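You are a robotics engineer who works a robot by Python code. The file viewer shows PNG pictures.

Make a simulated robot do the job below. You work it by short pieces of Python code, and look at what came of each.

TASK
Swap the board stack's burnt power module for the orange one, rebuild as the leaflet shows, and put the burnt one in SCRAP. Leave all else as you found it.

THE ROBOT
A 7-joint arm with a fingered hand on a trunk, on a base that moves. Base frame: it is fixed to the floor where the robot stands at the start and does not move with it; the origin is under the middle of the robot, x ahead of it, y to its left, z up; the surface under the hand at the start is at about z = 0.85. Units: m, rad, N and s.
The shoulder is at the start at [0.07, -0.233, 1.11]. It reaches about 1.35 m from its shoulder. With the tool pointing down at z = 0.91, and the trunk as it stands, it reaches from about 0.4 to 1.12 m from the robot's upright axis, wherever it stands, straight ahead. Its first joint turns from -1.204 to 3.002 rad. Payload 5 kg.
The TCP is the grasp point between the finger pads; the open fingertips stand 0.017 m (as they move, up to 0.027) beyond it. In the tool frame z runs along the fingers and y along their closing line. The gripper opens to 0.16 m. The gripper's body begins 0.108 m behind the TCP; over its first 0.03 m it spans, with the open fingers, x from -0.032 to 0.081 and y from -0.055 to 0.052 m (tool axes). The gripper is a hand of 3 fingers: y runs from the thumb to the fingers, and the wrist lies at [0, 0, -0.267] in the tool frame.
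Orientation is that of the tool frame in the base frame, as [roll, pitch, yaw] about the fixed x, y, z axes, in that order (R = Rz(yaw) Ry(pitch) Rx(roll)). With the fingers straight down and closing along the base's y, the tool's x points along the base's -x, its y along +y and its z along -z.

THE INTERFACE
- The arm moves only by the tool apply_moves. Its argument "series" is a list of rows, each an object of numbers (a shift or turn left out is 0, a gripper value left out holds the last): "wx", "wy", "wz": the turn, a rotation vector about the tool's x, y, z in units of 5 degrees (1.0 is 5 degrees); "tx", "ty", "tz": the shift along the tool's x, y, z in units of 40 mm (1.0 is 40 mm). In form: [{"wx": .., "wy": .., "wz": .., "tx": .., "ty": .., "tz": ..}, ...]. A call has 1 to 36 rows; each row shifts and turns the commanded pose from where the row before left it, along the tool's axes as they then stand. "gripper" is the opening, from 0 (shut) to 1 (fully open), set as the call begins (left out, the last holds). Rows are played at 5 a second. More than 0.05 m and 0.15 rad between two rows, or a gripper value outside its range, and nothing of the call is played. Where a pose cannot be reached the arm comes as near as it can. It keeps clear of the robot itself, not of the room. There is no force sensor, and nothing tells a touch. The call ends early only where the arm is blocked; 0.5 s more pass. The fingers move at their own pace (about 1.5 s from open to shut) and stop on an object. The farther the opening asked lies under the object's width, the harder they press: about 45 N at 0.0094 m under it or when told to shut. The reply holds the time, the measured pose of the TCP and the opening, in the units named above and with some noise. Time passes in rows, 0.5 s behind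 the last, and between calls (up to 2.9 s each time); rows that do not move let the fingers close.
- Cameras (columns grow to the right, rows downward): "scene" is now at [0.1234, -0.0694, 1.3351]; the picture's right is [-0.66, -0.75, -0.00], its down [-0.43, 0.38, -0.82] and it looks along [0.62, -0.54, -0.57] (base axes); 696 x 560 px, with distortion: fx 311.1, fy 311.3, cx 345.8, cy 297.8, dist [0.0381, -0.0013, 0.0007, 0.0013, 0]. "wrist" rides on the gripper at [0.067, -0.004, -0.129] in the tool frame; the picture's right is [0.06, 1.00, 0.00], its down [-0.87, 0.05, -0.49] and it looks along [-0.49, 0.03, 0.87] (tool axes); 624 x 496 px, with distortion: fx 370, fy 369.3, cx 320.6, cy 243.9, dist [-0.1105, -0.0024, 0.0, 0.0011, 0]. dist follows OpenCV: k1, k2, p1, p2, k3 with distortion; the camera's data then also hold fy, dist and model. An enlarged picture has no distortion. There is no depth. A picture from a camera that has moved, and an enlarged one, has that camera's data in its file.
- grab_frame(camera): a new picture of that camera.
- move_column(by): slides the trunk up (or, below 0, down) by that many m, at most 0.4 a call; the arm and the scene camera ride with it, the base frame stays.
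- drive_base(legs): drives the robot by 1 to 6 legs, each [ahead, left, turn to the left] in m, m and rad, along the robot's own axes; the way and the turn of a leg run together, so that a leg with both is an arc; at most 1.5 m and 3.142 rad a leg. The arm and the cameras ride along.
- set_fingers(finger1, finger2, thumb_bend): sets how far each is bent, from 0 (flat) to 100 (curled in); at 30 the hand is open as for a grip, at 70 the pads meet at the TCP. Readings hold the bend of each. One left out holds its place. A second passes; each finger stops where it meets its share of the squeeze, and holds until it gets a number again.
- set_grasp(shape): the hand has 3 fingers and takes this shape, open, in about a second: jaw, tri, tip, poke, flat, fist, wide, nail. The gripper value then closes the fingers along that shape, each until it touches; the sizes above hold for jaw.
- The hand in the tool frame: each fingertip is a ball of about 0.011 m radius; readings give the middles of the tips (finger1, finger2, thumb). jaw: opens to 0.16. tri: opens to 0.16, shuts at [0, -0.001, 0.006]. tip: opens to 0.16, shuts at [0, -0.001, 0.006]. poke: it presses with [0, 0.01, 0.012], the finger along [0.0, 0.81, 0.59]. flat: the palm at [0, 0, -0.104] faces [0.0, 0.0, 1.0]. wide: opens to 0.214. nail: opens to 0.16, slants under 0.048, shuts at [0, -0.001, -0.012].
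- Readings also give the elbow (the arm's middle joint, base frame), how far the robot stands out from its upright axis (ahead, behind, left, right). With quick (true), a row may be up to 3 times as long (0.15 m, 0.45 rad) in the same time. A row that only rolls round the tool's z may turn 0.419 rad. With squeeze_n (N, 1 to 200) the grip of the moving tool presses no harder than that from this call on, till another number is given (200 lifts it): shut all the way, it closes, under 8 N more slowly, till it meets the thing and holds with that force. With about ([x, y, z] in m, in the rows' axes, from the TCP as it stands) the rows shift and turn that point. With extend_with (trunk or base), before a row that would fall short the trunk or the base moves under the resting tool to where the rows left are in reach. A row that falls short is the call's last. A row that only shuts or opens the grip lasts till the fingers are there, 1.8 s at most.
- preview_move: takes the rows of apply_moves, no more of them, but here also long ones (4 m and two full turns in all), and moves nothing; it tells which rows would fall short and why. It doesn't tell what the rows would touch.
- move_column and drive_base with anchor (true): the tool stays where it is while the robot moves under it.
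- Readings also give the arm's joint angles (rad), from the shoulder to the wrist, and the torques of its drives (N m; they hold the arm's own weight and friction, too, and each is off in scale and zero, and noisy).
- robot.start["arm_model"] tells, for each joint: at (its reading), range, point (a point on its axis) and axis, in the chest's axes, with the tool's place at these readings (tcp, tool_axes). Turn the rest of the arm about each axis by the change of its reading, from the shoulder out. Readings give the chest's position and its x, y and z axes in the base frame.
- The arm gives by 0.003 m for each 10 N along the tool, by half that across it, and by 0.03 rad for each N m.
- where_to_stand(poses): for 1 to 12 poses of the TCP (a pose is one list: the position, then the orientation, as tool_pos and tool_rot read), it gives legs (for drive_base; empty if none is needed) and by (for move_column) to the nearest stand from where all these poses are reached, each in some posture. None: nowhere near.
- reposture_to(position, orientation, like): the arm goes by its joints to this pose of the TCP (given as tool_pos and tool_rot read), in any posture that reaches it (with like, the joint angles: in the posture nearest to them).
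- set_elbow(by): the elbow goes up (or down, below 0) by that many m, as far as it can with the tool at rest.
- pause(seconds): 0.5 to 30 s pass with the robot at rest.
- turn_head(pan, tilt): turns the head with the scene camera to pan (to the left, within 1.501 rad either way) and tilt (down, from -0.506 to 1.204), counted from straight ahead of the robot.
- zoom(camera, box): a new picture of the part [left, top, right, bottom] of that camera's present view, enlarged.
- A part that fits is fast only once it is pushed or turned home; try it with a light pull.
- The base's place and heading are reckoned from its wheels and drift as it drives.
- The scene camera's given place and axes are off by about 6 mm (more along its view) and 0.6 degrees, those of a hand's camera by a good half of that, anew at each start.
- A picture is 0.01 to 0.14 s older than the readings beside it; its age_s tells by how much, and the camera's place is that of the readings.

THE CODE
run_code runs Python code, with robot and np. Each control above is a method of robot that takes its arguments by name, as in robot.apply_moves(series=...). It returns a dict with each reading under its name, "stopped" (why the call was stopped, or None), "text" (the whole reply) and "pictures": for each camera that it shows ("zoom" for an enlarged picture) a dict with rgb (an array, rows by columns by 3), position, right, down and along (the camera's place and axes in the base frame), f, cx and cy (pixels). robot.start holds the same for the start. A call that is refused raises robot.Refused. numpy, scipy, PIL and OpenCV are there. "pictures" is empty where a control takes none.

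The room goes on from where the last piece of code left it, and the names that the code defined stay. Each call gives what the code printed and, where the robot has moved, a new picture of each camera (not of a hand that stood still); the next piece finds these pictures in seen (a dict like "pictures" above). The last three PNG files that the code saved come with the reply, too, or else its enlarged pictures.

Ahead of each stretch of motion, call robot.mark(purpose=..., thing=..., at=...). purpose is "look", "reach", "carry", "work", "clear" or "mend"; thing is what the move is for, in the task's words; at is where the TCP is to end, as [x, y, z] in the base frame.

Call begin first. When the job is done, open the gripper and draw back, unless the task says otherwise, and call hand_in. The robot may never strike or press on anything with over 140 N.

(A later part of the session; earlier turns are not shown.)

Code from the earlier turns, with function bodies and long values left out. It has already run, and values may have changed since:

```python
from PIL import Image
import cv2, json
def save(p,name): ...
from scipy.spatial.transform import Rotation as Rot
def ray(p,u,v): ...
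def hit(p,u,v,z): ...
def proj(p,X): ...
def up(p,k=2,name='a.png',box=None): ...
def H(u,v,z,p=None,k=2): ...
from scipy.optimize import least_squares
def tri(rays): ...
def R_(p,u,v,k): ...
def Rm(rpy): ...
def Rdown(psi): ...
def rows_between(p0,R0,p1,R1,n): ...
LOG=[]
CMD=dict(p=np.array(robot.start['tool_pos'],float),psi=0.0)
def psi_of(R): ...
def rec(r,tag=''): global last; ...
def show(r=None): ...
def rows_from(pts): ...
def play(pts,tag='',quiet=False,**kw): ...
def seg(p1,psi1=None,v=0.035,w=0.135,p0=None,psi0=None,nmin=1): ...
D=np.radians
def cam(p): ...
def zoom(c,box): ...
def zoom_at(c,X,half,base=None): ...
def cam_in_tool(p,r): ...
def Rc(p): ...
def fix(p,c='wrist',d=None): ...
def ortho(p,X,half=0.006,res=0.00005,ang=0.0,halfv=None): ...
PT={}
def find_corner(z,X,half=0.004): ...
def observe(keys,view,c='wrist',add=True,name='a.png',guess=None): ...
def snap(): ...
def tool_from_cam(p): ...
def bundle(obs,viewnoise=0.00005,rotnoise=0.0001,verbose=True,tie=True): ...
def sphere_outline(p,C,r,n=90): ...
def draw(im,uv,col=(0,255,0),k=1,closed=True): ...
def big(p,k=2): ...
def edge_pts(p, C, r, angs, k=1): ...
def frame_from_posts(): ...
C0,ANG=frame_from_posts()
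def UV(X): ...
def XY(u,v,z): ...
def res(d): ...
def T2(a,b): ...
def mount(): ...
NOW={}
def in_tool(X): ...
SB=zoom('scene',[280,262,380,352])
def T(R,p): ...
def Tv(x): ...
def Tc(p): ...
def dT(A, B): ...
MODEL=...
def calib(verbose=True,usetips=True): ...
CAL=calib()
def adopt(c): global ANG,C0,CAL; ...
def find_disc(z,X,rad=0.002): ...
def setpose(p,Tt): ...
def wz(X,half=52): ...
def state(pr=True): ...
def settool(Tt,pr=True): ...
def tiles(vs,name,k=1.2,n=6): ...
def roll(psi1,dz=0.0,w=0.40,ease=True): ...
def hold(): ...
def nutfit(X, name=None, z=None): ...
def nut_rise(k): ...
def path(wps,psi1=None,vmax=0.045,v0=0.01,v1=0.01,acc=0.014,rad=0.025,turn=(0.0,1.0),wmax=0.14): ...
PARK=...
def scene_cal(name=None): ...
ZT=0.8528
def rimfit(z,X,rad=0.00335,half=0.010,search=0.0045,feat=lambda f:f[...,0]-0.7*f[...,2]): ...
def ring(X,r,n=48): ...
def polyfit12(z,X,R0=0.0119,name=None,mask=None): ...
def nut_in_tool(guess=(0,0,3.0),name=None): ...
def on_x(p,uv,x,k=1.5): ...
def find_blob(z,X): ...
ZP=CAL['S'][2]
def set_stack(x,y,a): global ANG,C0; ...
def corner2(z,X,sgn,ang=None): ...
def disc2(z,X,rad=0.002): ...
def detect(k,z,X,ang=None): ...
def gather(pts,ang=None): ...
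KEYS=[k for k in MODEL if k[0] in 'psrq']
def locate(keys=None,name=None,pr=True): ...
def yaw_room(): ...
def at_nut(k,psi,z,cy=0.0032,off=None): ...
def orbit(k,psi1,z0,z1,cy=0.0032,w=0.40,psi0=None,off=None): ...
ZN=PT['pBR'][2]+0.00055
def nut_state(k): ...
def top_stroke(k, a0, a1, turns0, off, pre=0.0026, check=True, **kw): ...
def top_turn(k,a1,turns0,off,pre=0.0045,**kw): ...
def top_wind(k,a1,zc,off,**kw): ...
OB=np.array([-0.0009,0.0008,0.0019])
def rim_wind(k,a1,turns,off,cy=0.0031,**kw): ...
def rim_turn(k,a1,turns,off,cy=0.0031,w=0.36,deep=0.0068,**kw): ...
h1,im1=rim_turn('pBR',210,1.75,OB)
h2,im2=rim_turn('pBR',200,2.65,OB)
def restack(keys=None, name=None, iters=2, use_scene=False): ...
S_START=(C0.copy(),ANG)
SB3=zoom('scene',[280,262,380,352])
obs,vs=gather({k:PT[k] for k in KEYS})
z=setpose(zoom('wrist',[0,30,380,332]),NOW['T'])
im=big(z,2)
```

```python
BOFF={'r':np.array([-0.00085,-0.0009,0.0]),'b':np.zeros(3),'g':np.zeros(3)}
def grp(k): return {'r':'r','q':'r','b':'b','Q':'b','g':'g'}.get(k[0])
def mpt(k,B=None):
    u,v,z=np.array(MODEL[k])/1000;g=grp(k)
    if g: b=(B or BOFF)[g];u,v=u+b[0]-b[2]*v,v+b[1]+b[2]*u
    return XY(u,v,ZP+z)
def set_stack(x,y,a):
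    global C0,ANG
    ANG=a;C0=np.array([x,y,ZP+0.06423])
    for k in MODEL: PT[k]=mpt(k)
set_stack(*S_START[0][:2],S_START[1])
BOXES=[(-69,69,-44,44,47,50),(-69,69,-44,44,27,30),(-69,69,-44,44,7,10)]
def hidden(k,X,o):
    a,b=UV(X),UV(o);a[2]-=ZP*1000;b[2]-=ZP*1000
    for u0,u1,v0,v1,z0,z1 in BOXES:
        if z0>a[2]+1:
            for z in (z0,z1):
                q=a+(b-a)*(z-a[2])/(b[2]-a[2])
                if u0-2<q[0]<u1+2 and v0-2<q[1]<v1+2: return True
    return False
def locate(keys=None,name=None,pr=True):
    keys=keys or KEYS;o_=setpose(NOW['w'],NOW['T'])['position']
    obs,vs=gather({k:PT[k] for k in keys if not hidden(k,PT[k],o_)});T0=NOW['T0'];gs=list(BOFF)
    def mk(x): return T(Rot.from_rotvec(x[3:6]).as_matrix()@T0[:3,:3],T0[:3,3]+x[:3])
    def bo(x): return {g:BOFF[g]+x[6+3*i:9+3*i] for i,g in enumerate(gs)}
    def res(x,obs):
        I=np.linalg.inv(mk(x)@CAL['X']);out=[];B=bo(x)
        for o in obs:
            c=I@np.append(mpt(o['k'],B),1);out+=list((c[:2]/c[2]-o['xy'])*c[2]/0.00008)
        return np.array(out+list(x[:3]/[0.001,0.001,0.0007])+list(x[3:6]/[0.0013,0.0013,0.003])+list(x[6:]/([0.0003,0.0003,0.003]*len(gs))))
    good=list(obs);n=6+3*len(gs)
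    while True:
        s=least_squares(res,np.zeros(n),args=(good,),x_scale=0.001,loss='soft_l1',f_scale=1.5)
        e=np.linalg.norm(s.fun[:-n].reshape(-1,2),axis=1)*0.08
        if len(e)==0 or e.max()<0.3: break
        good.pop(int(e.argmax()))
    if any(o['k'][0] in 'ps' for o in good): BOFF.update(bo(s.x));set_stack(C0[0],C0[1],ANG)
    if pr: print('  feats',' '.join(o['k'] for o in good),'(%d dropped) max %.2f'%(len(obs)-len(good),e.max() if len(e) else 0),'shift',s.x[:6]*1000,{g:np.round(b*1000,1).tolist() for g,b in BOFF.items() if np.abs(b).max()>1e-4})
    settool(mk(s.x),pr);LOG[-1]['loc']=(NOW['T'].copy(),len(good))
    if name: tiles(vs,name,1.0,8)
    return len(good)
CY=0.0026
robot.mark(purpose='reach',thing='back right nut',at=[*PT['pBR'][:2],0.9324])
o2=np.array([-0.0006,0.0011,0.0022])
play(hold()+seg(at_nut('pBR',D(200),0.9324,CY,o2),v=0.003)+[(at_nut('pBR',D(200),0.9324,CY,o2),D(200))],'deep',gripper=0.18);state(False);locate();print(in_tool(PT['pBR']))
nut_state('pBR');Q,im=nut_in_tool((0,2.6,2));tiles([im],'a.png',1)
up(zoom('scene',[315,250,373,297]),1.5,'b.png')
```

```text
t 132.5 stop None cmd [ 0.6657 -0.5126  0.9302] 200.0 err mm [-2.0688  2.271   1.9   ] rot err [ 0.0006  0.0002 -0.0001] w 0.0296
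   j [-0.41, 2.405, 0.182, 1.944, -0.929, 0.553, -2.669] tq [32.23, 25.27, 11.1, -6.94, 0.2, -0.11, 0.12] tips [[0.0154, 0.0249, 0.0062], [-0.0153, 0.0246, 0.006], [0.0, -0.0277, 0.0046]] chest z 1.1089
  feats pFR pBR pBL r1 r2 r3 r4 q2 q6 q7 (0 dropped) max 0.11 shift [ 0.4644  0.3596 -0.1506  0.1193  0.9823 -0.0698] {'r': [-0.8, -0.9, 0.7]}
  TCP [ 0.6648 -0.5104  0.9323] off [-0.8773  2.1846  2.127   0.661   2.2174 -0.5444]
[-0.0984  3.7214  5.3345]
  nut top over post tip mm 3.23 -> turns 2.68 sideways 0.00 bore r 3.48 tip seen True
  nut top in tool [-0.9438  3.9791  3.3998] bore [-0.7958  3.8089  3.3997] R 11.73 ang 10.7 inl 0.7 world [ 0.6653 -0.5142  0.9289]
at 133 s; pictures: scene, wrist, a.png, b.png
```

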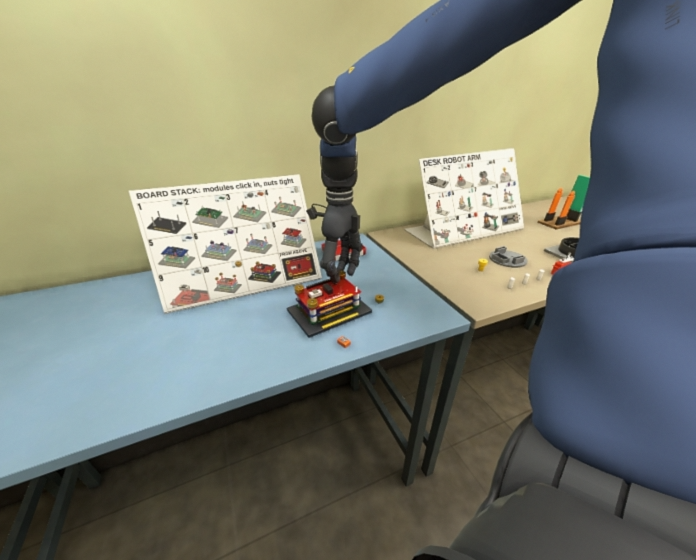

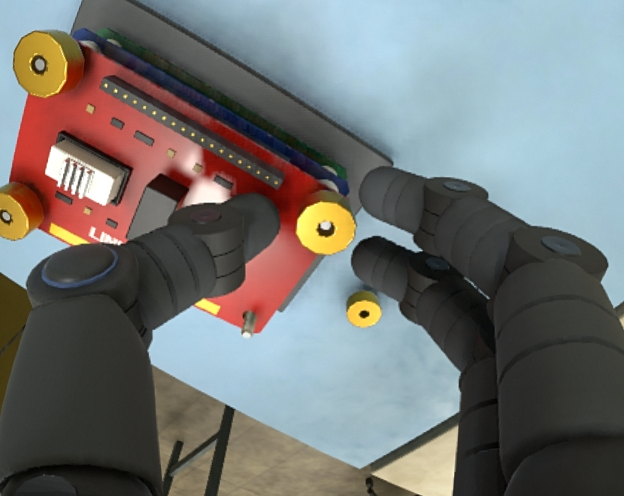

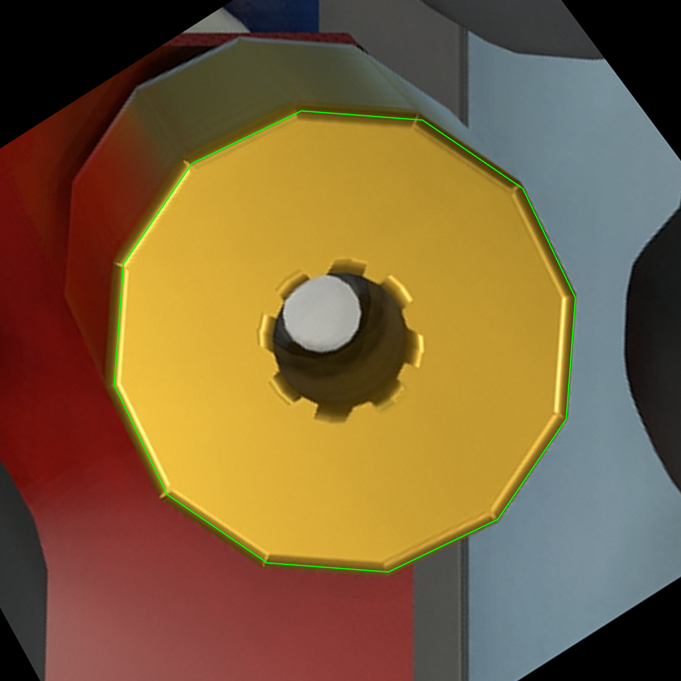

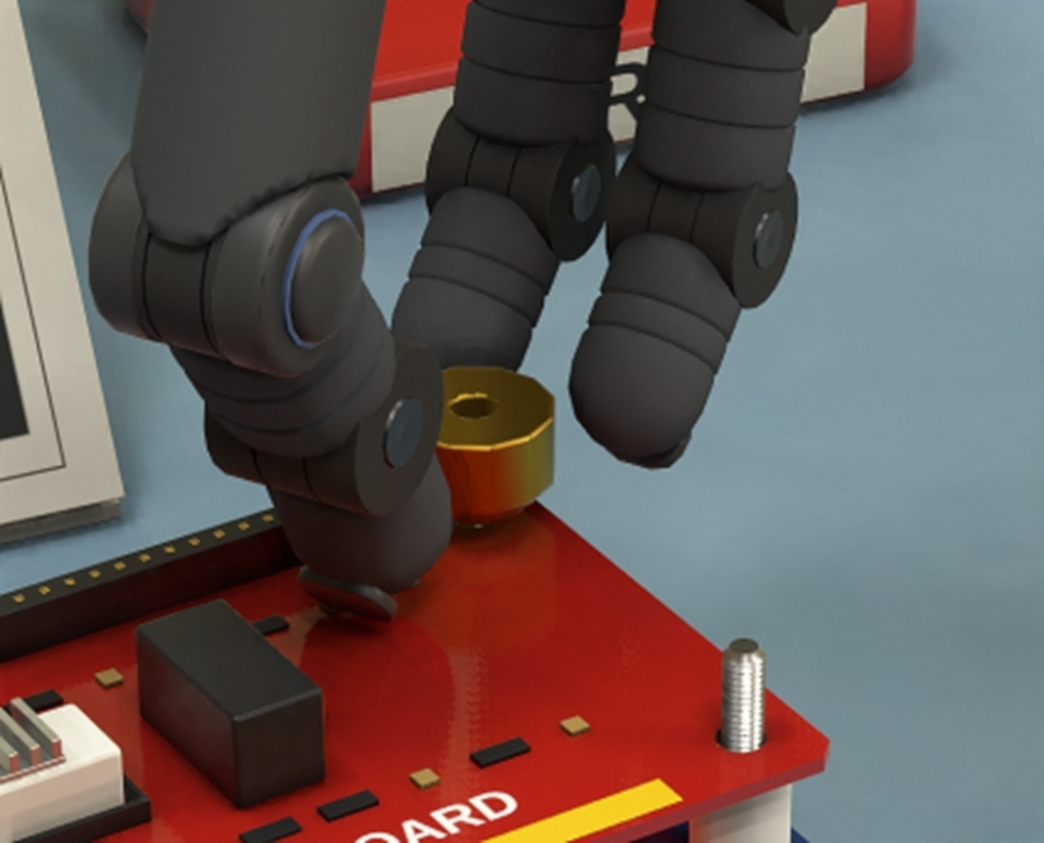

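```python
robot.mark(purpose='work',thing='back right nut',at=[*PT['pBR'][:2],0.94])
o2=np.array([-0.0008,0.0010,0.0020]);ZHI=0.9398
pts=[(at_nut('pBR',D(200),0.936,CY,o2),D(200)),(at_nut('pBR',D(200),ZHI+0.001,CY,o2),D(200))]+orbit('pBR',D(10),ZHI+0.002,ZHI,CY,w=0.415,off=o2)
play(pts,'wind');state(False);locate();print(in_tool(PT['pBR']))
```

```text
t 135.3 stop None cmd [ 0.6672 -0.5175  0.9378] 10.0 err mm [-2.0096  2.8747  4.7   ] rot err [0.0043 0.0018 0.0031] w 0.0295
   j [-0.482, 2.243, 0.417, 1.911, -1.201, 0.489, 0.56] tq [31.43, 25.89, 13.45, -7.79, 0.06, 0.03, -0.06] tips [[0.0154, 0.0249, 0.0062], [-0.0153, 0.0246, 0.006], [0.0, -0.0277, 0.0046]] chest z 1.1085
  feats pFR pBR s2 s3 s4 r1 r2 r3 r4 q0 q1 q2 (0 dropped) max 0.11 shift [ 0.9236  0.1097 -0.4139 -0.6016 -0.8918 -2.462 ] {'r': [-0.8, -0.8, 0.2]}
  TCP [ 0.6663 -0.5152  0.9418] off [-0.9209  2.2678  3.9795  2.596   1.3576 -0.1039]
[ 0.0881  1.2891 14.7956]
at 135 s; pictures: scene, wrist, 835_zoom.png, 836_zoom.png, 837_zoom.png
```

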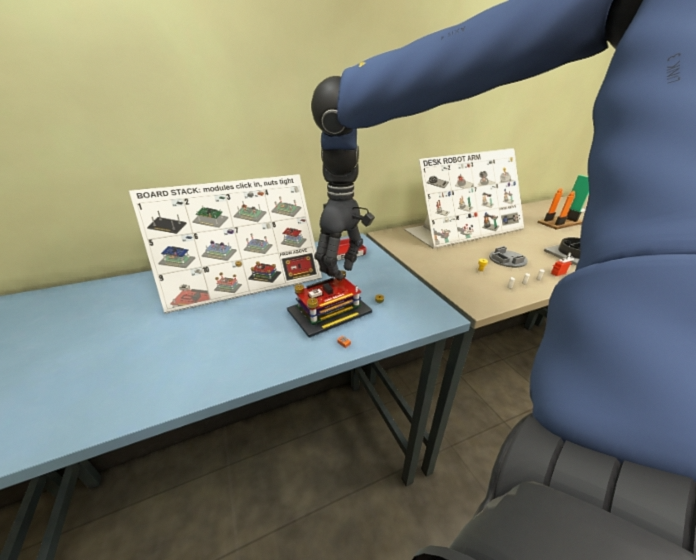

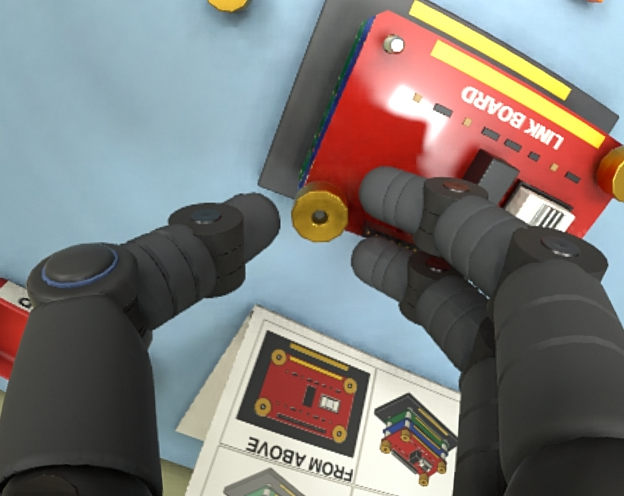

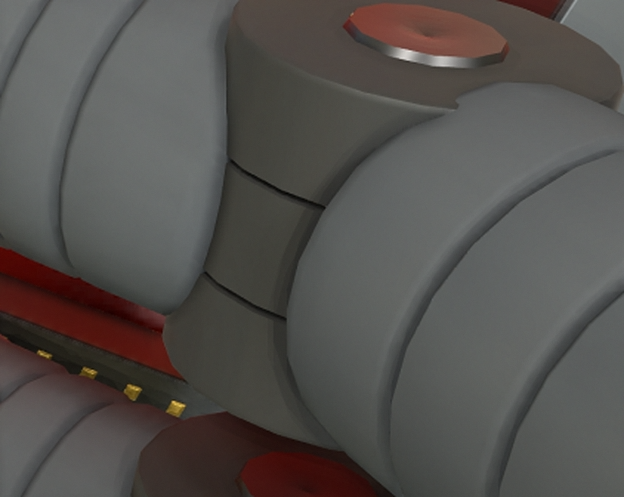

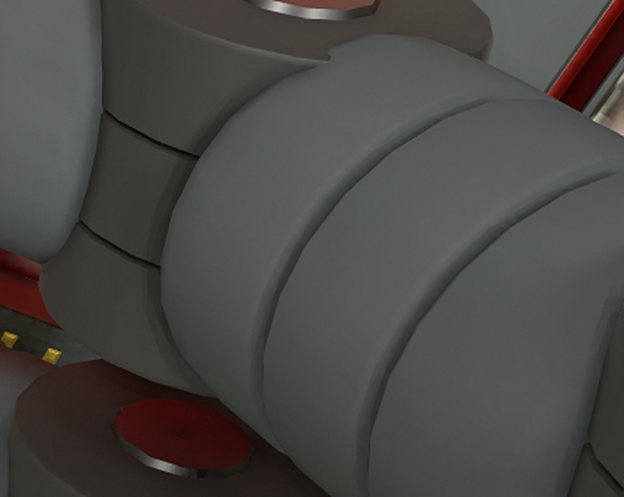

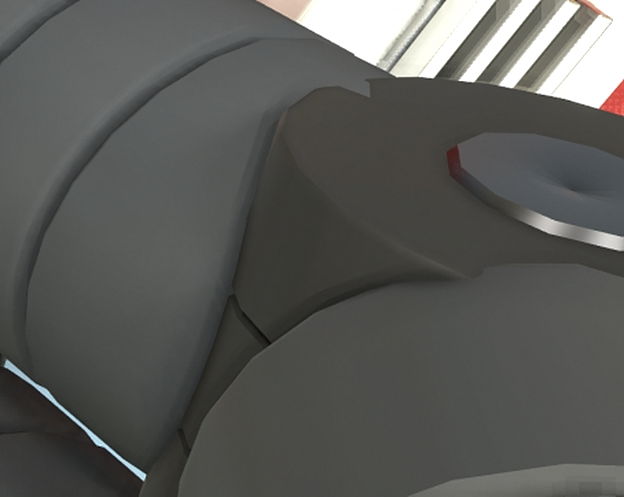

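```python
prev=None
for L in LOG:
    r=L['r']
    if 'loc' in L: p=L['loc'][0][:3,3]
    elif 'wcam' in L: p=((Tc(L['wcam'])@np.linalg.inv(CAL['M']))[:3,3]+r['tool_pos'])/2
    else: p=np.array(r['tool_pos'])
    j=np.array(r['joint angles']);dj=j-prev[1] if prev else j*0;dp=L['cmd'][0]-prev[0] if prev else np.zeros(3);prev=(L['cmd'][0],j)
    print('%-8s t%6.1f psi%5.0f'%(L['tag'],r['t'],np.degrees(L['cmd'][1])),'off',np.round((p-L['cmd'][0])*1000,1),'dp',np.round(dp*1000),'dj',np.round(dj[:4],2),'cz',r['chest position'][2],'tq',np.round(r['joint torques'][:4],0),'L' if 'loc' in L else '')
up(zoom('scene',[315,250,373,297]),1,'b.png')
```

```text
t   0.9 psi    0 off [-0.4  0.1  0.2] dp [0. 0. 0.] dj [-0.  0. -0.  0.] cz 1.1099 tq [20. 40. 13. -7.] 
in1      t   3.8 psi  -10 off [-3.4 -0.5  3.2] dp [ 31. 282. -44.] dj [-0.12  0.1   0.29  0.46] cz 1.1092 tq [22. 28. 12. -8.] 
in2      t   5.9 psi  -65 off [-0.8  0.5  1. ] dp [  9.  -5. -38.] dj [-0.08 -0.07  0.06  0.  ] cz 1.1092 tq [26. 28. 12. -6.] 
in3      t   7.9 psi -120 off [0.4 0.2 0.9] dp [ -1.   1. -37.] dj [-0.05 -0.03  0.    0.02] cz 1.1095 tq [26. 28. 13. -6.] 
down     t   9.0 psi -120 off [-1.2  0.5  1.4] dp [ -1.   1. -24.] dj [-0.03 -0.01 -0.01  0.02] cz 1.1095 tq [26. 29. 12. -5.] 
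close    t   9.6 psi -120 off [-0.6  0.2  2.3] dp [1. 1. 0.] dj [-0.  0.  0. -0.] cz 1.1095 tq [28. 28. 13. -5.] 
loosen   t  12.1 psi  -60 off [-0.3  0.8  2.2] dp [-1. -1.  0.] dj [ 0.03  0.05 -0.08  0.01] cz 1.1095 tq [25. 27. 10. -6.] 
turn1    t  15.1 psi  210 off [0.3 0.9 1. ] dp [0. 0. 1.] dj [ 0.05  0.26 -0.28  0.02] cz 1.1102 tq [25. 25.  8. -5.] 
back1    t  18.2 psi   60 off [-0.1  0.2  2.3] dp [0. 0. 0.] dj [-0.04 -0.27  0.28 -0.02] cz 1.1102 tq [27. 30. 12. -5.] 
back2    t  20.4 psi -112 off [-1.2  0.3  1.5] dp [0. 0. 0.] dj [-0.06 -0.09  0.13 -0.01] cz 1.1104 tq [26. 28. 12. -5.] 
turn2    t  25.2 psi  212 off [-0.3  0.9 -0.2] dp [0. 0. 3.] dj [ 0.11  0.28 -0.34  0.03] cz 1.1098 tq [28. 26. 11. -6.] 
back     t  30.1 psi -116 off [-0.5  0.7  1.3] dp [ 0.  0. -3.] dj [-0.1  -0.26  0.31 -0.02] cz 1.1095 tq [26. 28. 14. -6.] 
turn3a   t  33.0 psi    0 off [-1.3  0.4  0.2] dp [0. 0. 2.] dj [ 0.06  0.1  -0.14  0.01] cz 1.109 tq [28. 28. 13. -5.] 
turn3b   t  35.6 psi  210 off [-0.4  0.5 -0.8] dp [0. 0. 1.] dj [ 0.04  0.2  -0.21  0.02] cz 1.1085 tq [27. 27. 10. -9.] 
back     t  40.5 psi -116 off [-0.3  1.2  0.7] dp [ 0.  0. -2.] dj [-0.11 -0.32  0.38 -0.03] cz 1.1096 tq [25. 30. 15. -5.] 
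turn4a   t  43.5 psi   40 off [-0.5  1.1  1.5] dp [0. 0. 2.] dj [ 0.09  0.17 -0.22  0.01] cz 1.1089 tq [27. 26. 12. -6.] 
park     t  47.3 psi  -70 off [0.  0.6 1.2] dp [-11. -75. -63.] dj [-0.04 -0.21  0.01 -0.06] cz 1.1089 tq [25. 33. 14. -5.] 
tonut    t  59.0 psi  -17 off [-0.3  2.4  2.4] dp [ -94. -124.   41.] dj [ 0.44  0.04 -0.49 -0.03] cz 1.1105 tq [15. 38. 14. -6.] 
         t  59.9 psi  -17 off [0.1 1.8 0.5] dp [0. 0. 0.] dj [-0.01  0.    0.    0.  ] cz 1.1105 tq [16. 38. 14. -5.] 
tonut2   t  60.8 psi  -17 off [0.4 1.  0.5] dp [  0.   0. -22.] dj [-0.02 -0.02 -0.01  0.  ] cz 1.1103 tq [16. 39. 14. -4.] 
down     t  63.3 psi  -17 off [-0.8  0.6  0.6] dp [  0.  -3. -22.] dj [-0.01 -0.02 -0.02  0.  ] cz 1.1103 tq [17. 40. 13. -4.] 
set      t  63.8 psi  -17 off [0.5 1.4 0.1] dp [ 1. -0. -1.] dj [-0.01 -0.    0.01 -0.  ] cz 1.1102 tq [16. 40. 15. -3.] 
close    t  65.5 psi  -17 off [-0.   1.4  0.3] dp [0. 0. 0.] dj [0. 0. 0. 0.] cz 1.1102 tq [17. 39. 14. -6.] 
carry    t  66.8 psi  -35 off [-2.6  1.5  2.4] dp [28. 38.  6.] dj [-0.1  -0.01  0.16  0.02] cz 1.1105 tq [19. 38. 14. -4.] 
carry    t  68.6 psi  -80 off [-1.7 -0.1  3.4] dp [65. 89.  0.] dj [-0.28  0.03  0.33  0.01] cz 1.1086 tq [25. 32. 14. -6.] 
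setdown  t  69.2 psi  -80 off [-0.6  0.1  2.3] dp [ 0.  0. -6.] dj [-0.01 -0.    0.   -0.  ] cz 1.1086 tq [26. 32. 15. -4.] 
open     t  70.8 psi  -80 off [-0.1  0.1  4. ] dp [ 0.  0. -3.] dj [-0. -0.  0.  0.] cz 1.1087 tq [22. 32. 13. -3.] 
toBR     t  72.9 psi -112 off [-3. -0.  4.] dp [81. 64. 83.] dj [-0.13  0.16  0.22 -0.12] cz 1.1087 tq [31. 27. 14. -7.] L
hover    t  73.9 psi -122 off [-1.8  0.8  2.7] dp [-3.  2. -4.] dj [-0.01 -0.01  0.02  0.01] cz 1.1103 tq [32. 25. 13. -7.] L
br1      t  76.4 psi  -52 off [0.6 0.7 7.6] dp [ 0. -4. -7.] dj [ 0.04  0.07 -0.12  0.  ] cz 1.1095 tq [22. 23.  7. -2.] L
lift     t  77.3 psi  -58 off [ 0.3 -0.1  1.4] dp [ 2.  2. 11.] dj [-0.    0.    0.01 -0.01] cz 1.11 tq [31. 25. 12. -7.] 
pBRtop   t  82.3 psi  212 off [-1.6  1.   2.7] dp [ 0.  0. -6.] dj [ 0.05  0.19 -0.24  0.03] cz 1.1098 tq [29. 22. 10. -8.] L
pBRtop   t  90.2 psi  212 off [-0.8  1.5  2.9] dp [ 1. -0.  0.] dj [-0.02 -0.07  0.09 -0.01] cz 1.1096 tq [29. 24. 11. -8.] L
pBRtop   t  98.5 psi  212 off [-0.5  1.4  2.9] dp [0. 0. 1.] dj [ 0.01  0.01 -0.02  0.  ] cz 1.1103 tq [32. 25. 11. -9.] L
lift     t  99.2 psi  212 off [-1.6  1.3  1.5] dp [0. 0. 6.] dj [ 0.   -0.02  0.02 -0.  ] cz 1.1095 tq [31. 24. 10. -9.] 
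wind     t 101.3 psi   64 off [-0.2 -0.5  2.3] dp [0. 0. 0.] dj [-0.09 -0.2   0.28 -0.03] cz 1.1095 tq [31. 27. 13. -6.] L
pBRtop   t 104.8 psi  212 off [0.3 1.7 5.9] dp [-0.  0. -9.] dj [ 0.08  0.18 -0.26  0.02] cz 1.1099 tq [27. 22.  8. -7.] L
pBRwind  t 108.8 psi -122 off [-1.6  1.5  3.8] dp [0. 0. 8.] dj [-0.12 -0.22  0.34 -0.03] cz 1.1097 tq [31. 25. 13. -6.] L
rimopen  t 109.8 psi -122 off [-1.7  1.2  3.5] dp [-2.  1. -2.] dj [ 0.02  0.01 -0.03  0.01] cz 1.1093 tq [31. 26. 14. -5.] L
pBRrim   t 112.7 psi   45 off [-1.   0.1  3.7] dp [ 5. -4. -8.] dj [ 0.07  0.14 -0.23  0.01] cz 1.1087 tq [29. 25.  9. -7.] L
rim2     t 114.5 psi  128 off [-0.4  1.2  6.1] dp [ 0.  4. -3.] dj [-0.01 -0.    0.03  0.  ] cz 1.1097 tq [27. 23. 10. -6.] L
rim3     t 116.0 psi  210 off [-1.1  0.5  6. ] dp [-4.  1.  0.] dj [ 0.04  0.07 -0.11  0.02] cz 1.1082 tq [27. 23.  9. -7.] L
pBRwind  t 120.2 psi -122 off [-3.5  2.   1.3] dp [-1. -1. 11.] dj [-0.11 -0.22  0.33 -0.03] cz 1.1086 tq [32. 25. 14. -7.] 
pBRrim   t 124.6 psi  210 off [-0.2  0.1  2.7] dp [  1.   1. -11.] dj [ 0.12  0.24 -0.36  0.03] cz 1.1093 tq [32. 25. 11. -8.] L
pBRwind  t 128.1 psi   30 off [-1.5  2.2  3.2] dp [ 3. -5. 12.] dj [-0.09 -0.21  0.3  -0.05] cz 1.1098 tq [31. 26. 15. -6.] 
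pBRrim   t 131.0 psi  200 off [-0.6  1.4  4.4] dp [ -3.   6. -11.] dj [ 0.08  0.17 -0.25  0.04] cz 1.109 tq [30. 24. 11. -6.] L
deep     t 132.5 psi  200 off [-0.9  2.2  2.1] dp [-0. -1. -5.] dj [-0.01 -0.    0.    0.  ] cz 1.1089 tq [32. 25. 11. -7.] L
wind     t 135.3 psi   10 off [-0.9  2.3  4. ] dp [ 2. -5.  8.] dj [-0.07 -0.16  0.24 -0.03] cz 1.1085 tq [31. 26. 13. -8.] L
at 135 s; pictures: b.png
```

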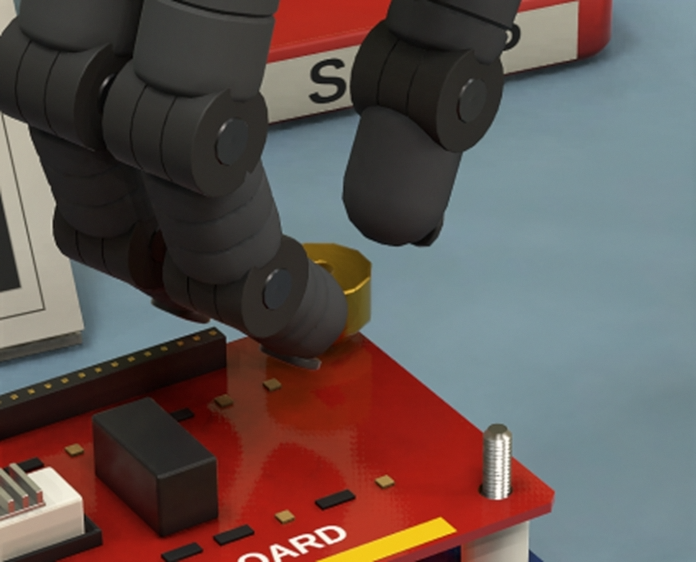

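```python
e=np.array([*PT['pBR'][:2],0.9400])-NOW['R']@np.array([0,0.0028,0])-NOW['p']
q=CMD['p']+e;oc=np.array([*PT['pBR'][:2],0.9400])-Rdown(CMD['psi'])@np.array([0,0.0028,0])-q;print(oc)
play([(q,CMD['psi'])],'set',quiet=True)
play(hold(),'close',gripper=0.0,squeeze_n=8);state(False);locate();print(in_tool(PT['pBR']));h0,im0=nut_state('pBR')
o3=np.array([-0.0005,0.0012,0.0028])
play(orbit('pBR',D(200),0.9388,0.9398,0.0028,w=0.33,off=o3),'hiturn');state(False);locate();print(in_tool(PT['pBR']));h1,im1=nut_state('pBR')
tiles([im0,im1],'a.png',1.3);up(zoom('scene',[315,250,373,297]),1.5,'b.png')
```

```text
[-0.0009  0.0023  0.004 ]
t 137.6 stop None cmd [ 0.6674 -0.5189  0.936 ] 10.0 err mm [0.9351 1.8395 4.1873] rot err [0.004  0.0038 0.0011] w 0.0087
   j [-0.483, 2.243, 0.415, 1.906, -1.203, 0.489, 0.557] tq [30.58, 26.61, 14.92, -3.26, 0.51, 0.33, -0.06] tips [[0.015, 0.0159, 0.0067], [-0.0147, 0.0148, 0.0055], [-0.0001, -0.0146, 0.0051]] chest z 1.1084
  feats pFR pBR s2 s3 s4 r1 r2 r3 r4 q0 q1 q2 (0 dropped) max 0.13 shift [-0.3042 -1.081  -0.1158 -0.8347 -0.7793 -0.7669] {'r': [-0.8, -0.7, 0.2]}
  TCP [ 0.6669 -0.5184  0.9405] off [-0.511   0.4963  4.487   2.8334  2.2688 -0.6267]
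[ 0.0751  4.5726 13.5269]
  nut top over post tip mm 3.24 -> turns 2.69 sideways 0.06 bore r 3.43 tip seen False
t 140.3 stop None cmd [ 0.6655 -0.5125  0.937 ] 200.0 err mm [1.2996 2.0831 7.1   ] rot err [0.0034 0.0012 0.0039] w 0.0074
   j [-0.407, 2.395, 0.202, 1.934, -0.962, 0.564, -2.688] tq [27.52, 23.54, 10.11, -6.22, 0.12, -0.12, 0.21] tips [[0.015, 0.0131, 0.0045], [-0.0149, 0.0129, 0.0052], [0.0007, -0.009, 0.0018]] chest z 1.1097
  feats pFR pFL pBL r2 r3 q2 q6 q7 (0 dropped) max 0.14 shift [-0.9361  0.3027 -0.3756  0.1447  0.9672 -2.1969] {'r': [-0.8, -0.9, 0.1]}
  TCP [ 0.6659 -0.5104  0.9433] off [0.4072 2.1008 6.3014 2.4091 2.0257 2.2552]
[-1.1506  3.3818 16.3051]
  nut top over post tip mm 2.76 -> turns 2.21 sideways 0.09 bore r 3.49 tip seen False
at 140 s; pictures: scene, wrist, a.png, b.png
```

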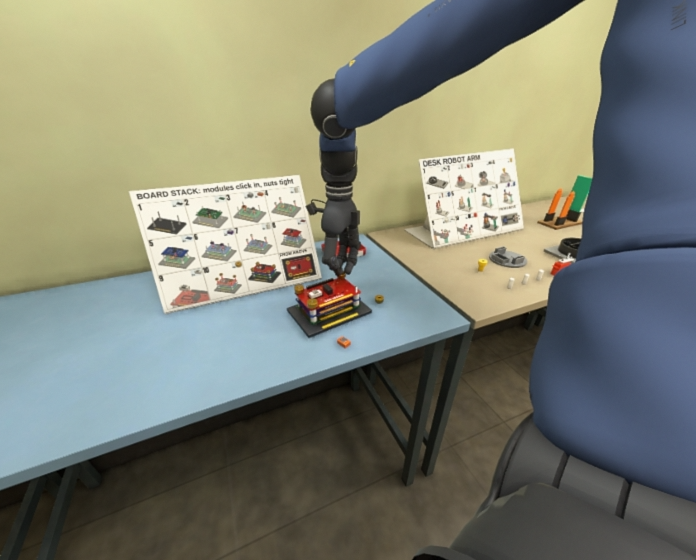

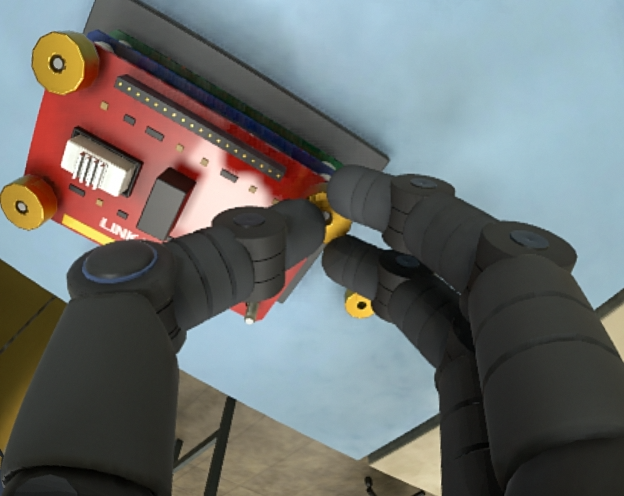

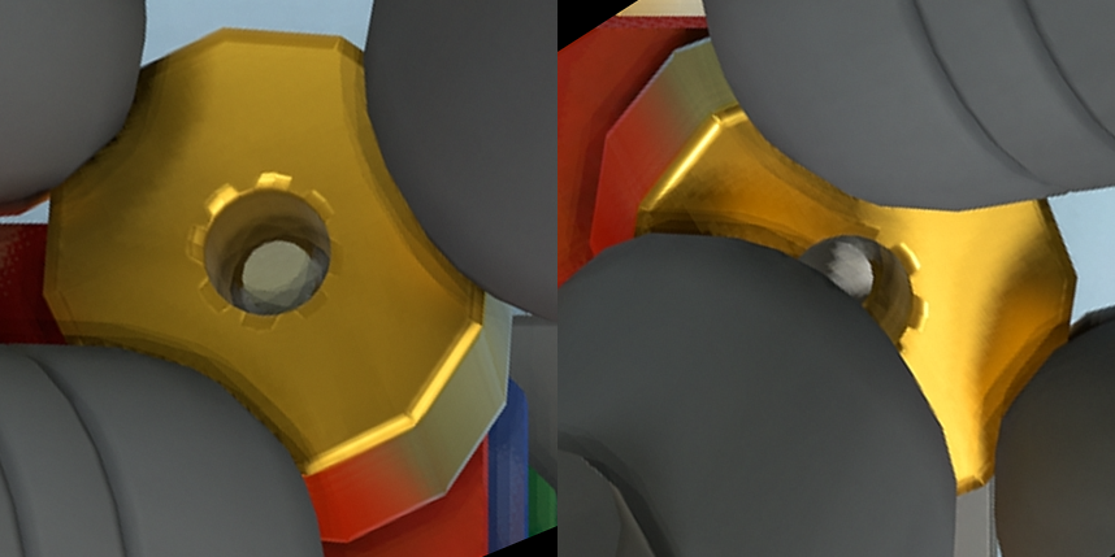

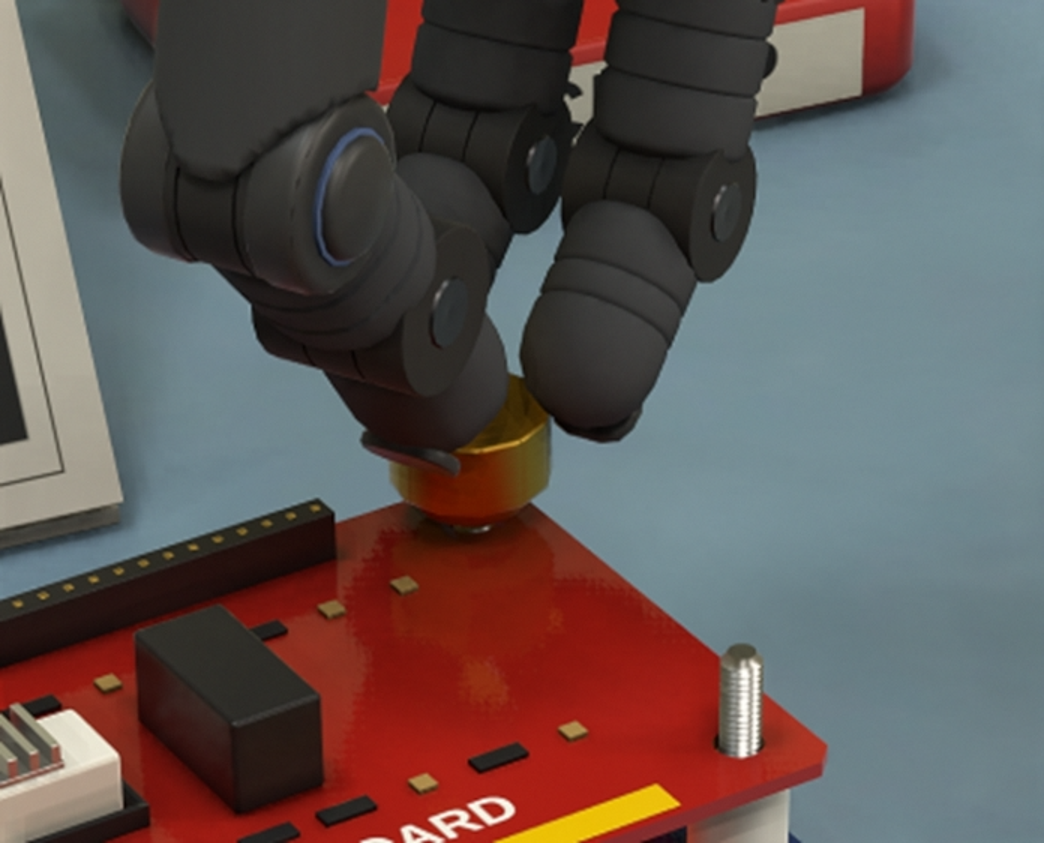

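```python
o2=np.array([-0.0008,0.0018,0.0022])
play(hold()+seg(at_nut('pBR',D(200),0.9324,CY,o2),v=0.003)+[(at_nut('pBR',D(200),0.9324,CY,o2),D(200))],'deep',gripper=0.18);state(False);locate();print(in_tool(PT['pBR']))
h,im=nut_state('pBR');tiles([im],'a.png',1.5)
```

```text
t 142.0 stop None cmd [ 0.6659 -0.5133  0.9302] 200.0 err mm [-1.0688  1.871   4.    ] rot err [0.004  0.0025 0.0039] w 0.029
   j [-0.415, 2.389, 0.201, 1.939, -0.955, 0.552, -2.683] tq [31.02, 25.98, 11.25, -7.47, 0.21, -0.14, -0.03] tips [[0.0144, 0.0243, 0.0062], [-0.0145, 0.0246, 0.0067], [-0.0004, -0.0265, 0.0051]] chest z 1.1097
  feats pFR pBR pBL r1 r2 r3 r4 q2 q6 q7 (0 dropped) max 0.14 shift [-0.4256  0.4899  0.0105 -0.1089  1.1024 -1.0552] {'r': [-0.8, -0.9, 0.7]}
  TCP [ 0.6649 -0.5116  0.9339] off [-0.9522  1.7139  3.7311  2.8324  3.6776  1.9337]
[0.1847 2.5987 6.933 ]
  nut top over post tip mm 3.35 -> turns 2.80 sideways -0.36 bore r 3.49 tip seen True
at 142 s; pictures: scene, wrist, a.png
```

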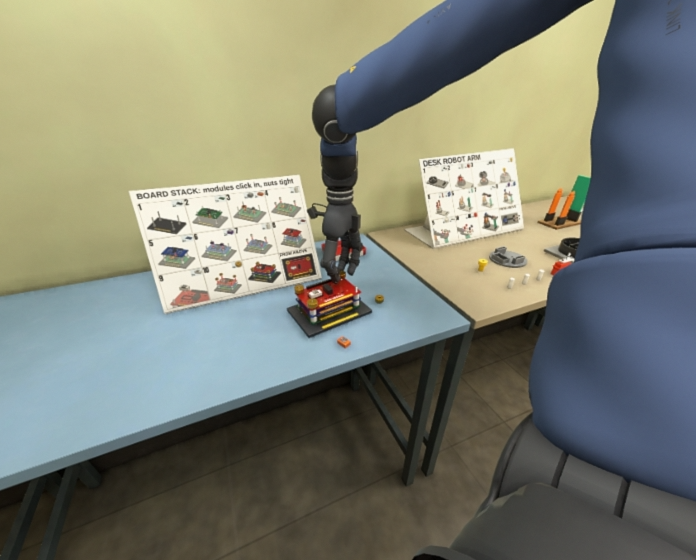

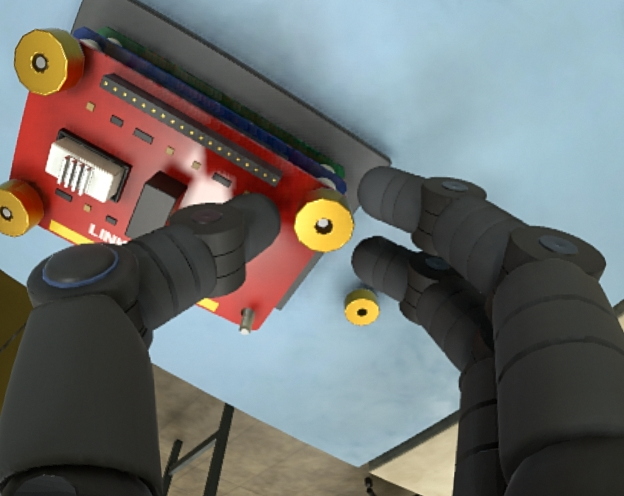

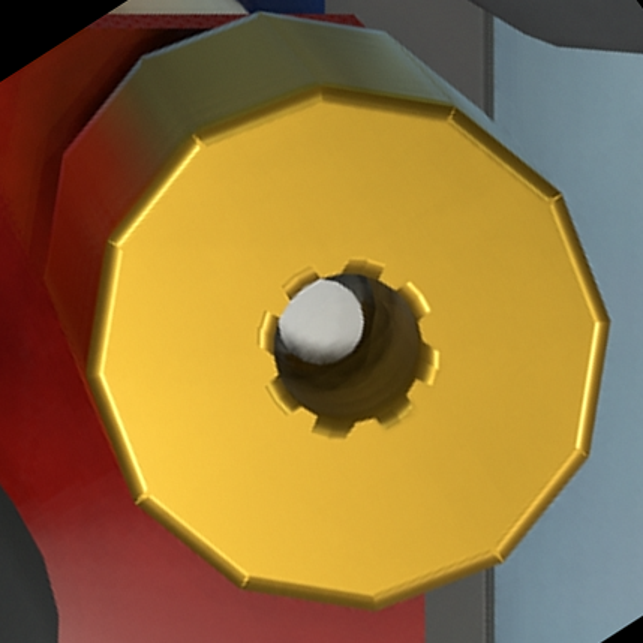

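```python
q=CMD['p']+[0,0,-0.0016]
play([(q,CMD['psi'])],'set',quiet=True)
play(hold(),'close',gripper=0.0,squeeze_n=5,quiet=True);state(False);locate();print(in_tool(PT['pBR']));Q,im0=nut_in_tool((0,2.6,2))
play(seg(q+[0,0,0.005],D(208),v=0.0018),'try');state(False);locate();print(in_tool(PT['pBR']));Q,im1=nut_in_tool((0,2.6,2))
tiles([im0,im1],'a.png',1)
```

```text
feats pFR pBR pBL r1 r2 r3 r4 q2 q6 q7 (0 dropped) max 0.17 shift [ 0.5606 -0.0436 -0.0252 -0.2016  0.6243 -0.37  ] {'r': [-0.8, -0.9, 1.0]}
  TCP [ 0.6652 -0.5119  0.9321] off [-0.6257  1.3328  3.5337  2.5901  3.7583  2.0817]
[0.0052 2.1204 5.1383]
  nut top in tool [-0.1834  1.9887  2.6064] bore [-0.2656  1.9206  2.6069] R 11.8 ang 17.1 inl 0.52 world [ 0.6656 -0.5138  0.9295]
t 144.9 stop None cmd [ 0.6659 -0.5133  0.9336] 208.0 err mm [-0.4688  1.471   4.8   ] rot err [-0.0001 -0.0012  0.0013] w 0.0133
   j [-0.405, 2.403, 0.183, 1.943, -0.935, 0.557, -2.815] tq [31.49, 25.11, 12.41, -6.33, 0.11, -0.03, 0.12] tips [[0.0153, 0.0148, 0.0062], [-0.016, 0.0145, 0.0064], [0.0003, -0.0202, 0.0047]] chest z 1.1098
  feats pFR pBL r2 r3 q2 q4 q7 (0 dropped) max 0.12 shift [-0.4764  0.0617 -0.6561  0.1352  0.9794 -0.7083] {'r': [-0.8, -0.9, -0.2]}
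  TCP [ 0.665  -0.5112  0.9373] off [-0.8365  2.0533  3.686   0.2544  0.0816  1.1127]
[-0.4521  2.8177 10.2977]
  nut top in tool [-2.8323  2.7487  6.3085] bore [-2.1896  2.4993  6.3086] R 11.47 ang 27.1 inl 0.46 world [ 0.6643 -0.5145  0.931 ]
at 145 s; pictures: scene, wrist, a.png
```

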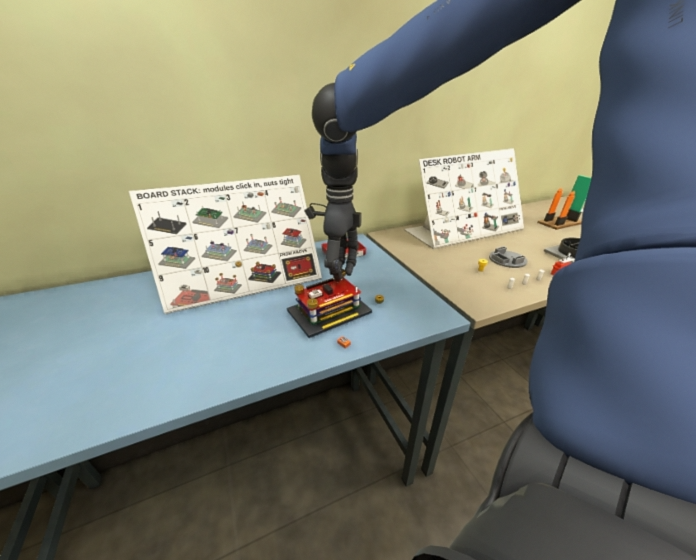

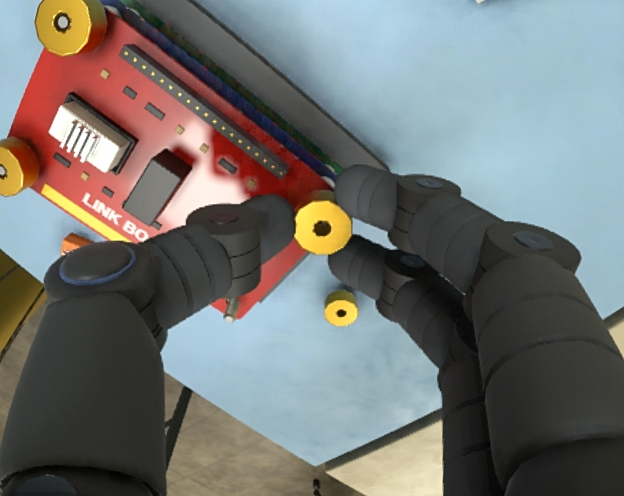

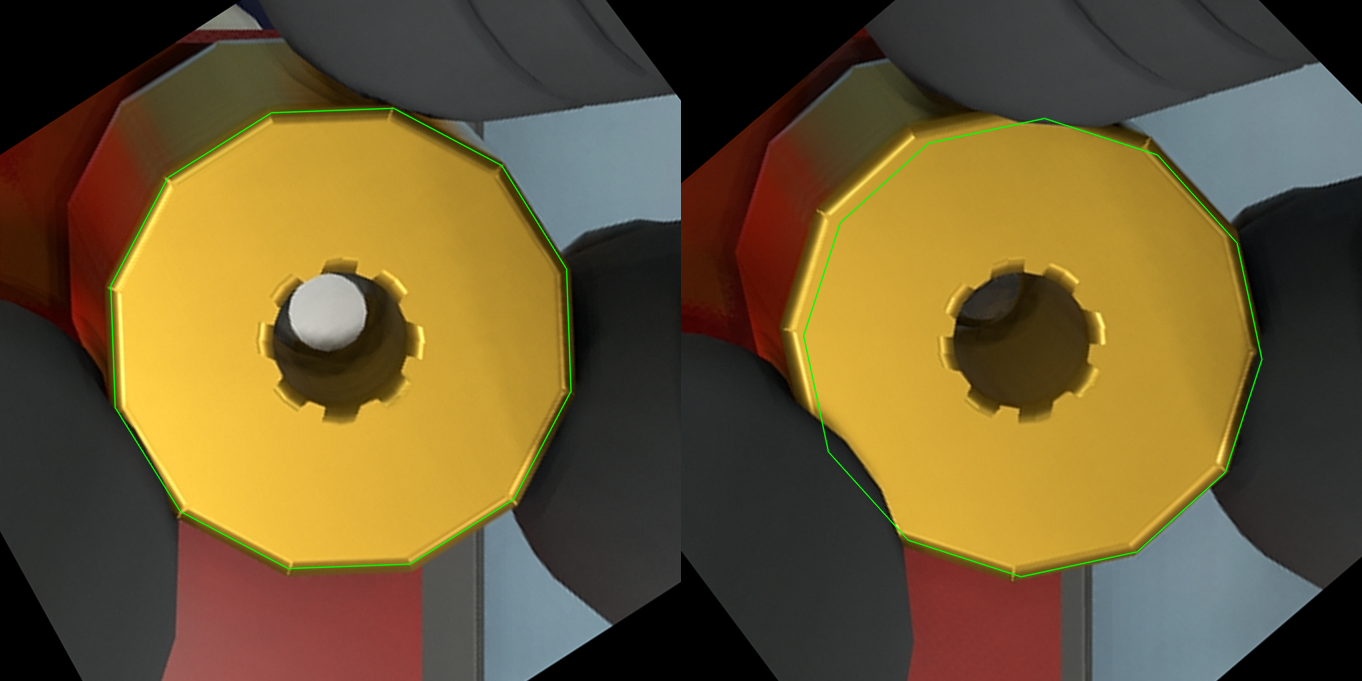

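```python
def bore_in_tool(guess=(0,2.6,2.2)):
    X=NOW['p']+NOW['R']@(np.array(guess)/1000);z=wz(X);P,r_,vis=rimfit(z,X);print('  bore in tool',in_tool(P),'r %.2f'%r_);return P,ortho(z,P,0.016,0.00008,ANG)[0]
bore_in_tool()
g=XY(*PARK['nBR'],ZT+0.0175);gq=g-Rdown(D(95))@np.array([0,CY,0])-np.array([-0.0005,0.001,0.0012])
robot.mark(purpose='carry',thing='back right nut',at=list(g))
p=CMD['p'].copy()
pts=path([[p[0],p[1],0.960],[gq[0],gq[1],0.952],gq],D(95),v0=0.003,v1=0.003,acc=0.005,rad=[0.010,0.03],turn=(0.1,0.85))
print(len(pts));play(pts,'park');state();Q,im=bore_in_tool();tiles([im],'a.png',1.3)
```

```text
  bore in tool [-0.056   2.3063  2.2001] r 3.42
19
t 149.1 stop None cmd [ 0.6577 -0.5888  0.8691] 95.0 err mm [-1.4885  2.4224  1.    ] rot err [0.005  0.     0.0065] w 0.0144
   j [-0.49, 2.176, 0.276, 1.871, -1.124, 0.412, -1.035] tq [30.55, 29.53, 13.61, -6.46, 0.23, -0.2, -0.03] tips [[0.0153, 0.0148, 0.0062], [-0.016, 0.0145, 0.0064], [-0.0002, -0.0189, 0.0041]] chest z 1.1094
  TCP [ 0.6562 -0.5871  0.871 ] off [-1.5212  1.7273  1.8544  4.6648 -0.3271  6.0341]
  bore in tool [-0.3489  2.4854  2.2017] r 3.41
at 149 s; pictures: scene, wrist, a.png
```

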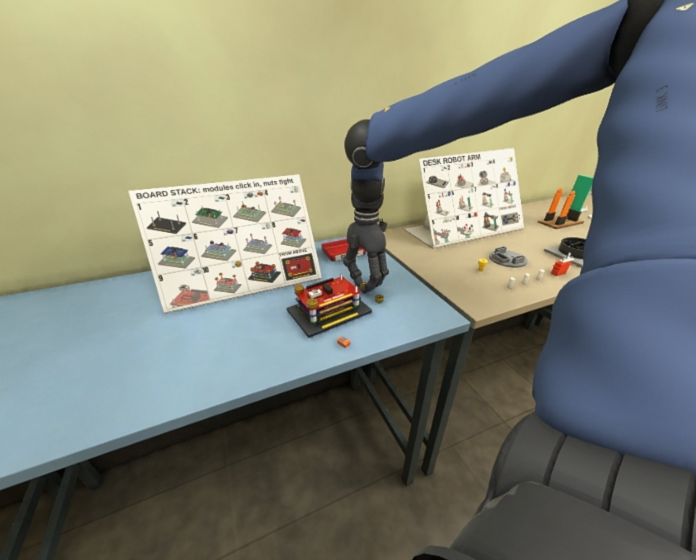

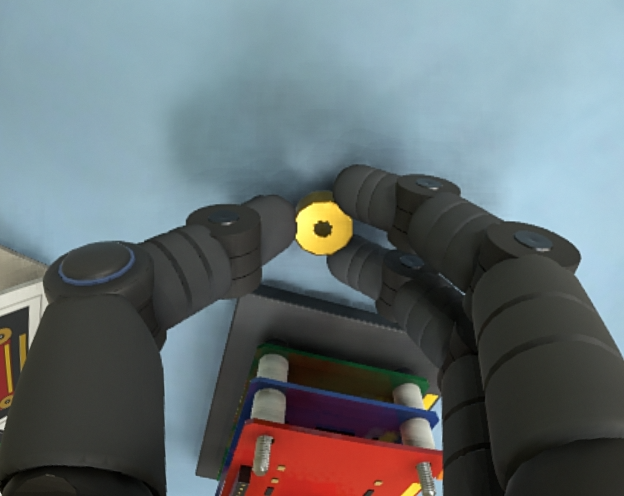

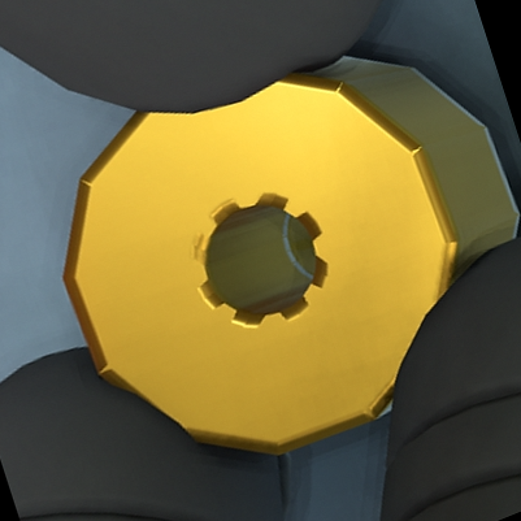

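```python
def boxpts(u0,u1,v0,v1,z0,z1,s=1.0):
    us=np.linspace(u0,u1,int((u1-u0)/s)+2);vs=np.linspace(v0,v1,int((v1-v0)/s)+2);zs=np.linspace(z0,z1,int((z1-z0)/s)+2)
    a,b,c=np.meshgrid(us,vs,zs,indexing='ij');m=(a==u0)|(a==u1)|(b==v0)|(b==v1)|(c==z1)
    return np.stack([a[m],b[m],c[m]],1)
# heights in mm above the red board's top
OBST=np.vstack([boxpts(-38,38,36.5,40.5,0,8),boxpts(-48,-20,-7,7,0,11),boxpts(-40,-28,-6.5,6.5,11,14.8),boxpts(-50.5,-17.5,-9.5,9.5,0,3),boxpts(-7,7,-14,14,0,15)])
def hand_clear(P,yf,yt):
    # P: points in the tool frame (mm); least distance to the fingertips' model
    out=1e9
    for x,y,zc,r,tilt,sg,al,do in [(15,yf,6.0,10.7,47.5+(26-yf)*0.5,1,7.5,9.6),(-15,yf,6.0,10.7,47.5+(26-yf)*0.5,1,7.5,9.6),(0,yt,4.7,11.5,26.5+(27.4+yt)*0.7,-1,8.5,10.8)]:
        t=np.radians(tilt);a=np.array([0,-sg*np.sin(t),np.cos(t)]);d=np.array([0,sg*np.cos(t),np.sin(t)]);Q=P-np.array([x,y,zc])
        s=np.clip(Q@a,-25,0);dist=np.linalg.norm(Q-s[:,None]*a,axis=1)-(r+(-s/25)*1.5)
        b=np.abs(np.stack([Q[:,0],Q@a-(al-9),Q@d-(do+0.3)],1))-np.array([6.8,9,0.8]);dn=np.linalg.norm(np.maximum(b,0),axis=1)+np.minimum(b.max(1),0)
        out=min(out,dist.min(),dn.min())
    return out
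def clearance(k,psi,ztcp,yf,yt,cy=2.6,obst=None):
    obst=OBST if obst is None else obst
    n=np.array(MODEL[k][:2],float);R=Rdown(D(psi)-ANG);O=obst[np.linalg.norm(obst[:,:2]-n,axis=1)<70]
    t=np.array([*n,ztcp])-R@np.array([0,cy,0]);return hand_clear((O-t)@R,yf,yt)
def ranges(k,z,margin=1.0):
    ps=np.arange(-150,232,2);c=np.array([min(clearance(k,p,z,14,-18.5),clearance(k,p,z,18,-21),clearance(k,p,z,23.5,-24.5)) for p in ps]);ok=c>margin
    out=[];s=None
    for p,o in zip(ps,ok):
        if o and s is None: s=p
        if not o and s is not None: out.append((int(s),int(p-2)));s=None
    if s is not None: out.append((int(s),int(ps[-1])))
    return [(a,b,b-a) for a,b in out if b-a>20],round(c.min(),1)
for k in ['pFL','pBL','pBR']:
    for z in (19.5,21,22.5,24): print(k,z,*ranges(k,z))
up(zoom('scene',[335,255,410,315]),1.2,'a.png')
```

```text
pFL 19.5 [(-60, 22, 82), (82, 174, 92)] -6.4
pFL 21 [(-62, 24, 86), (80, 174, 94)] -5.2
pFL 22.5 [(-62, 24, 86), (80, 176, 96)] -3.9
pFL 24 [(-68, 26, 94), (76, 176, 100)] -2.6
pBL 19.5 [] -6.4
pBL 21 [] -5.2
pBL 22.5 [] -3.9
pBL 24 [(22, 52, 30)] -2.6
pBR 19.5 [(-150, -104, 46), (70, 128, 58), (196, 230, 34)] -5.2
pBR 21 [(-150, -100, 50), (66, 132, 66), (194, 230, 36)] -3.7
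pBR 22.5 [(-150, -96, 54), (62, 136, 74), (188, 230, 42)] -2.2
pBR 24 [(-150, -90, 60), (56, 142, 86), (186, 230, 44)] -0.8
at 149 s; pictures: a.png
```

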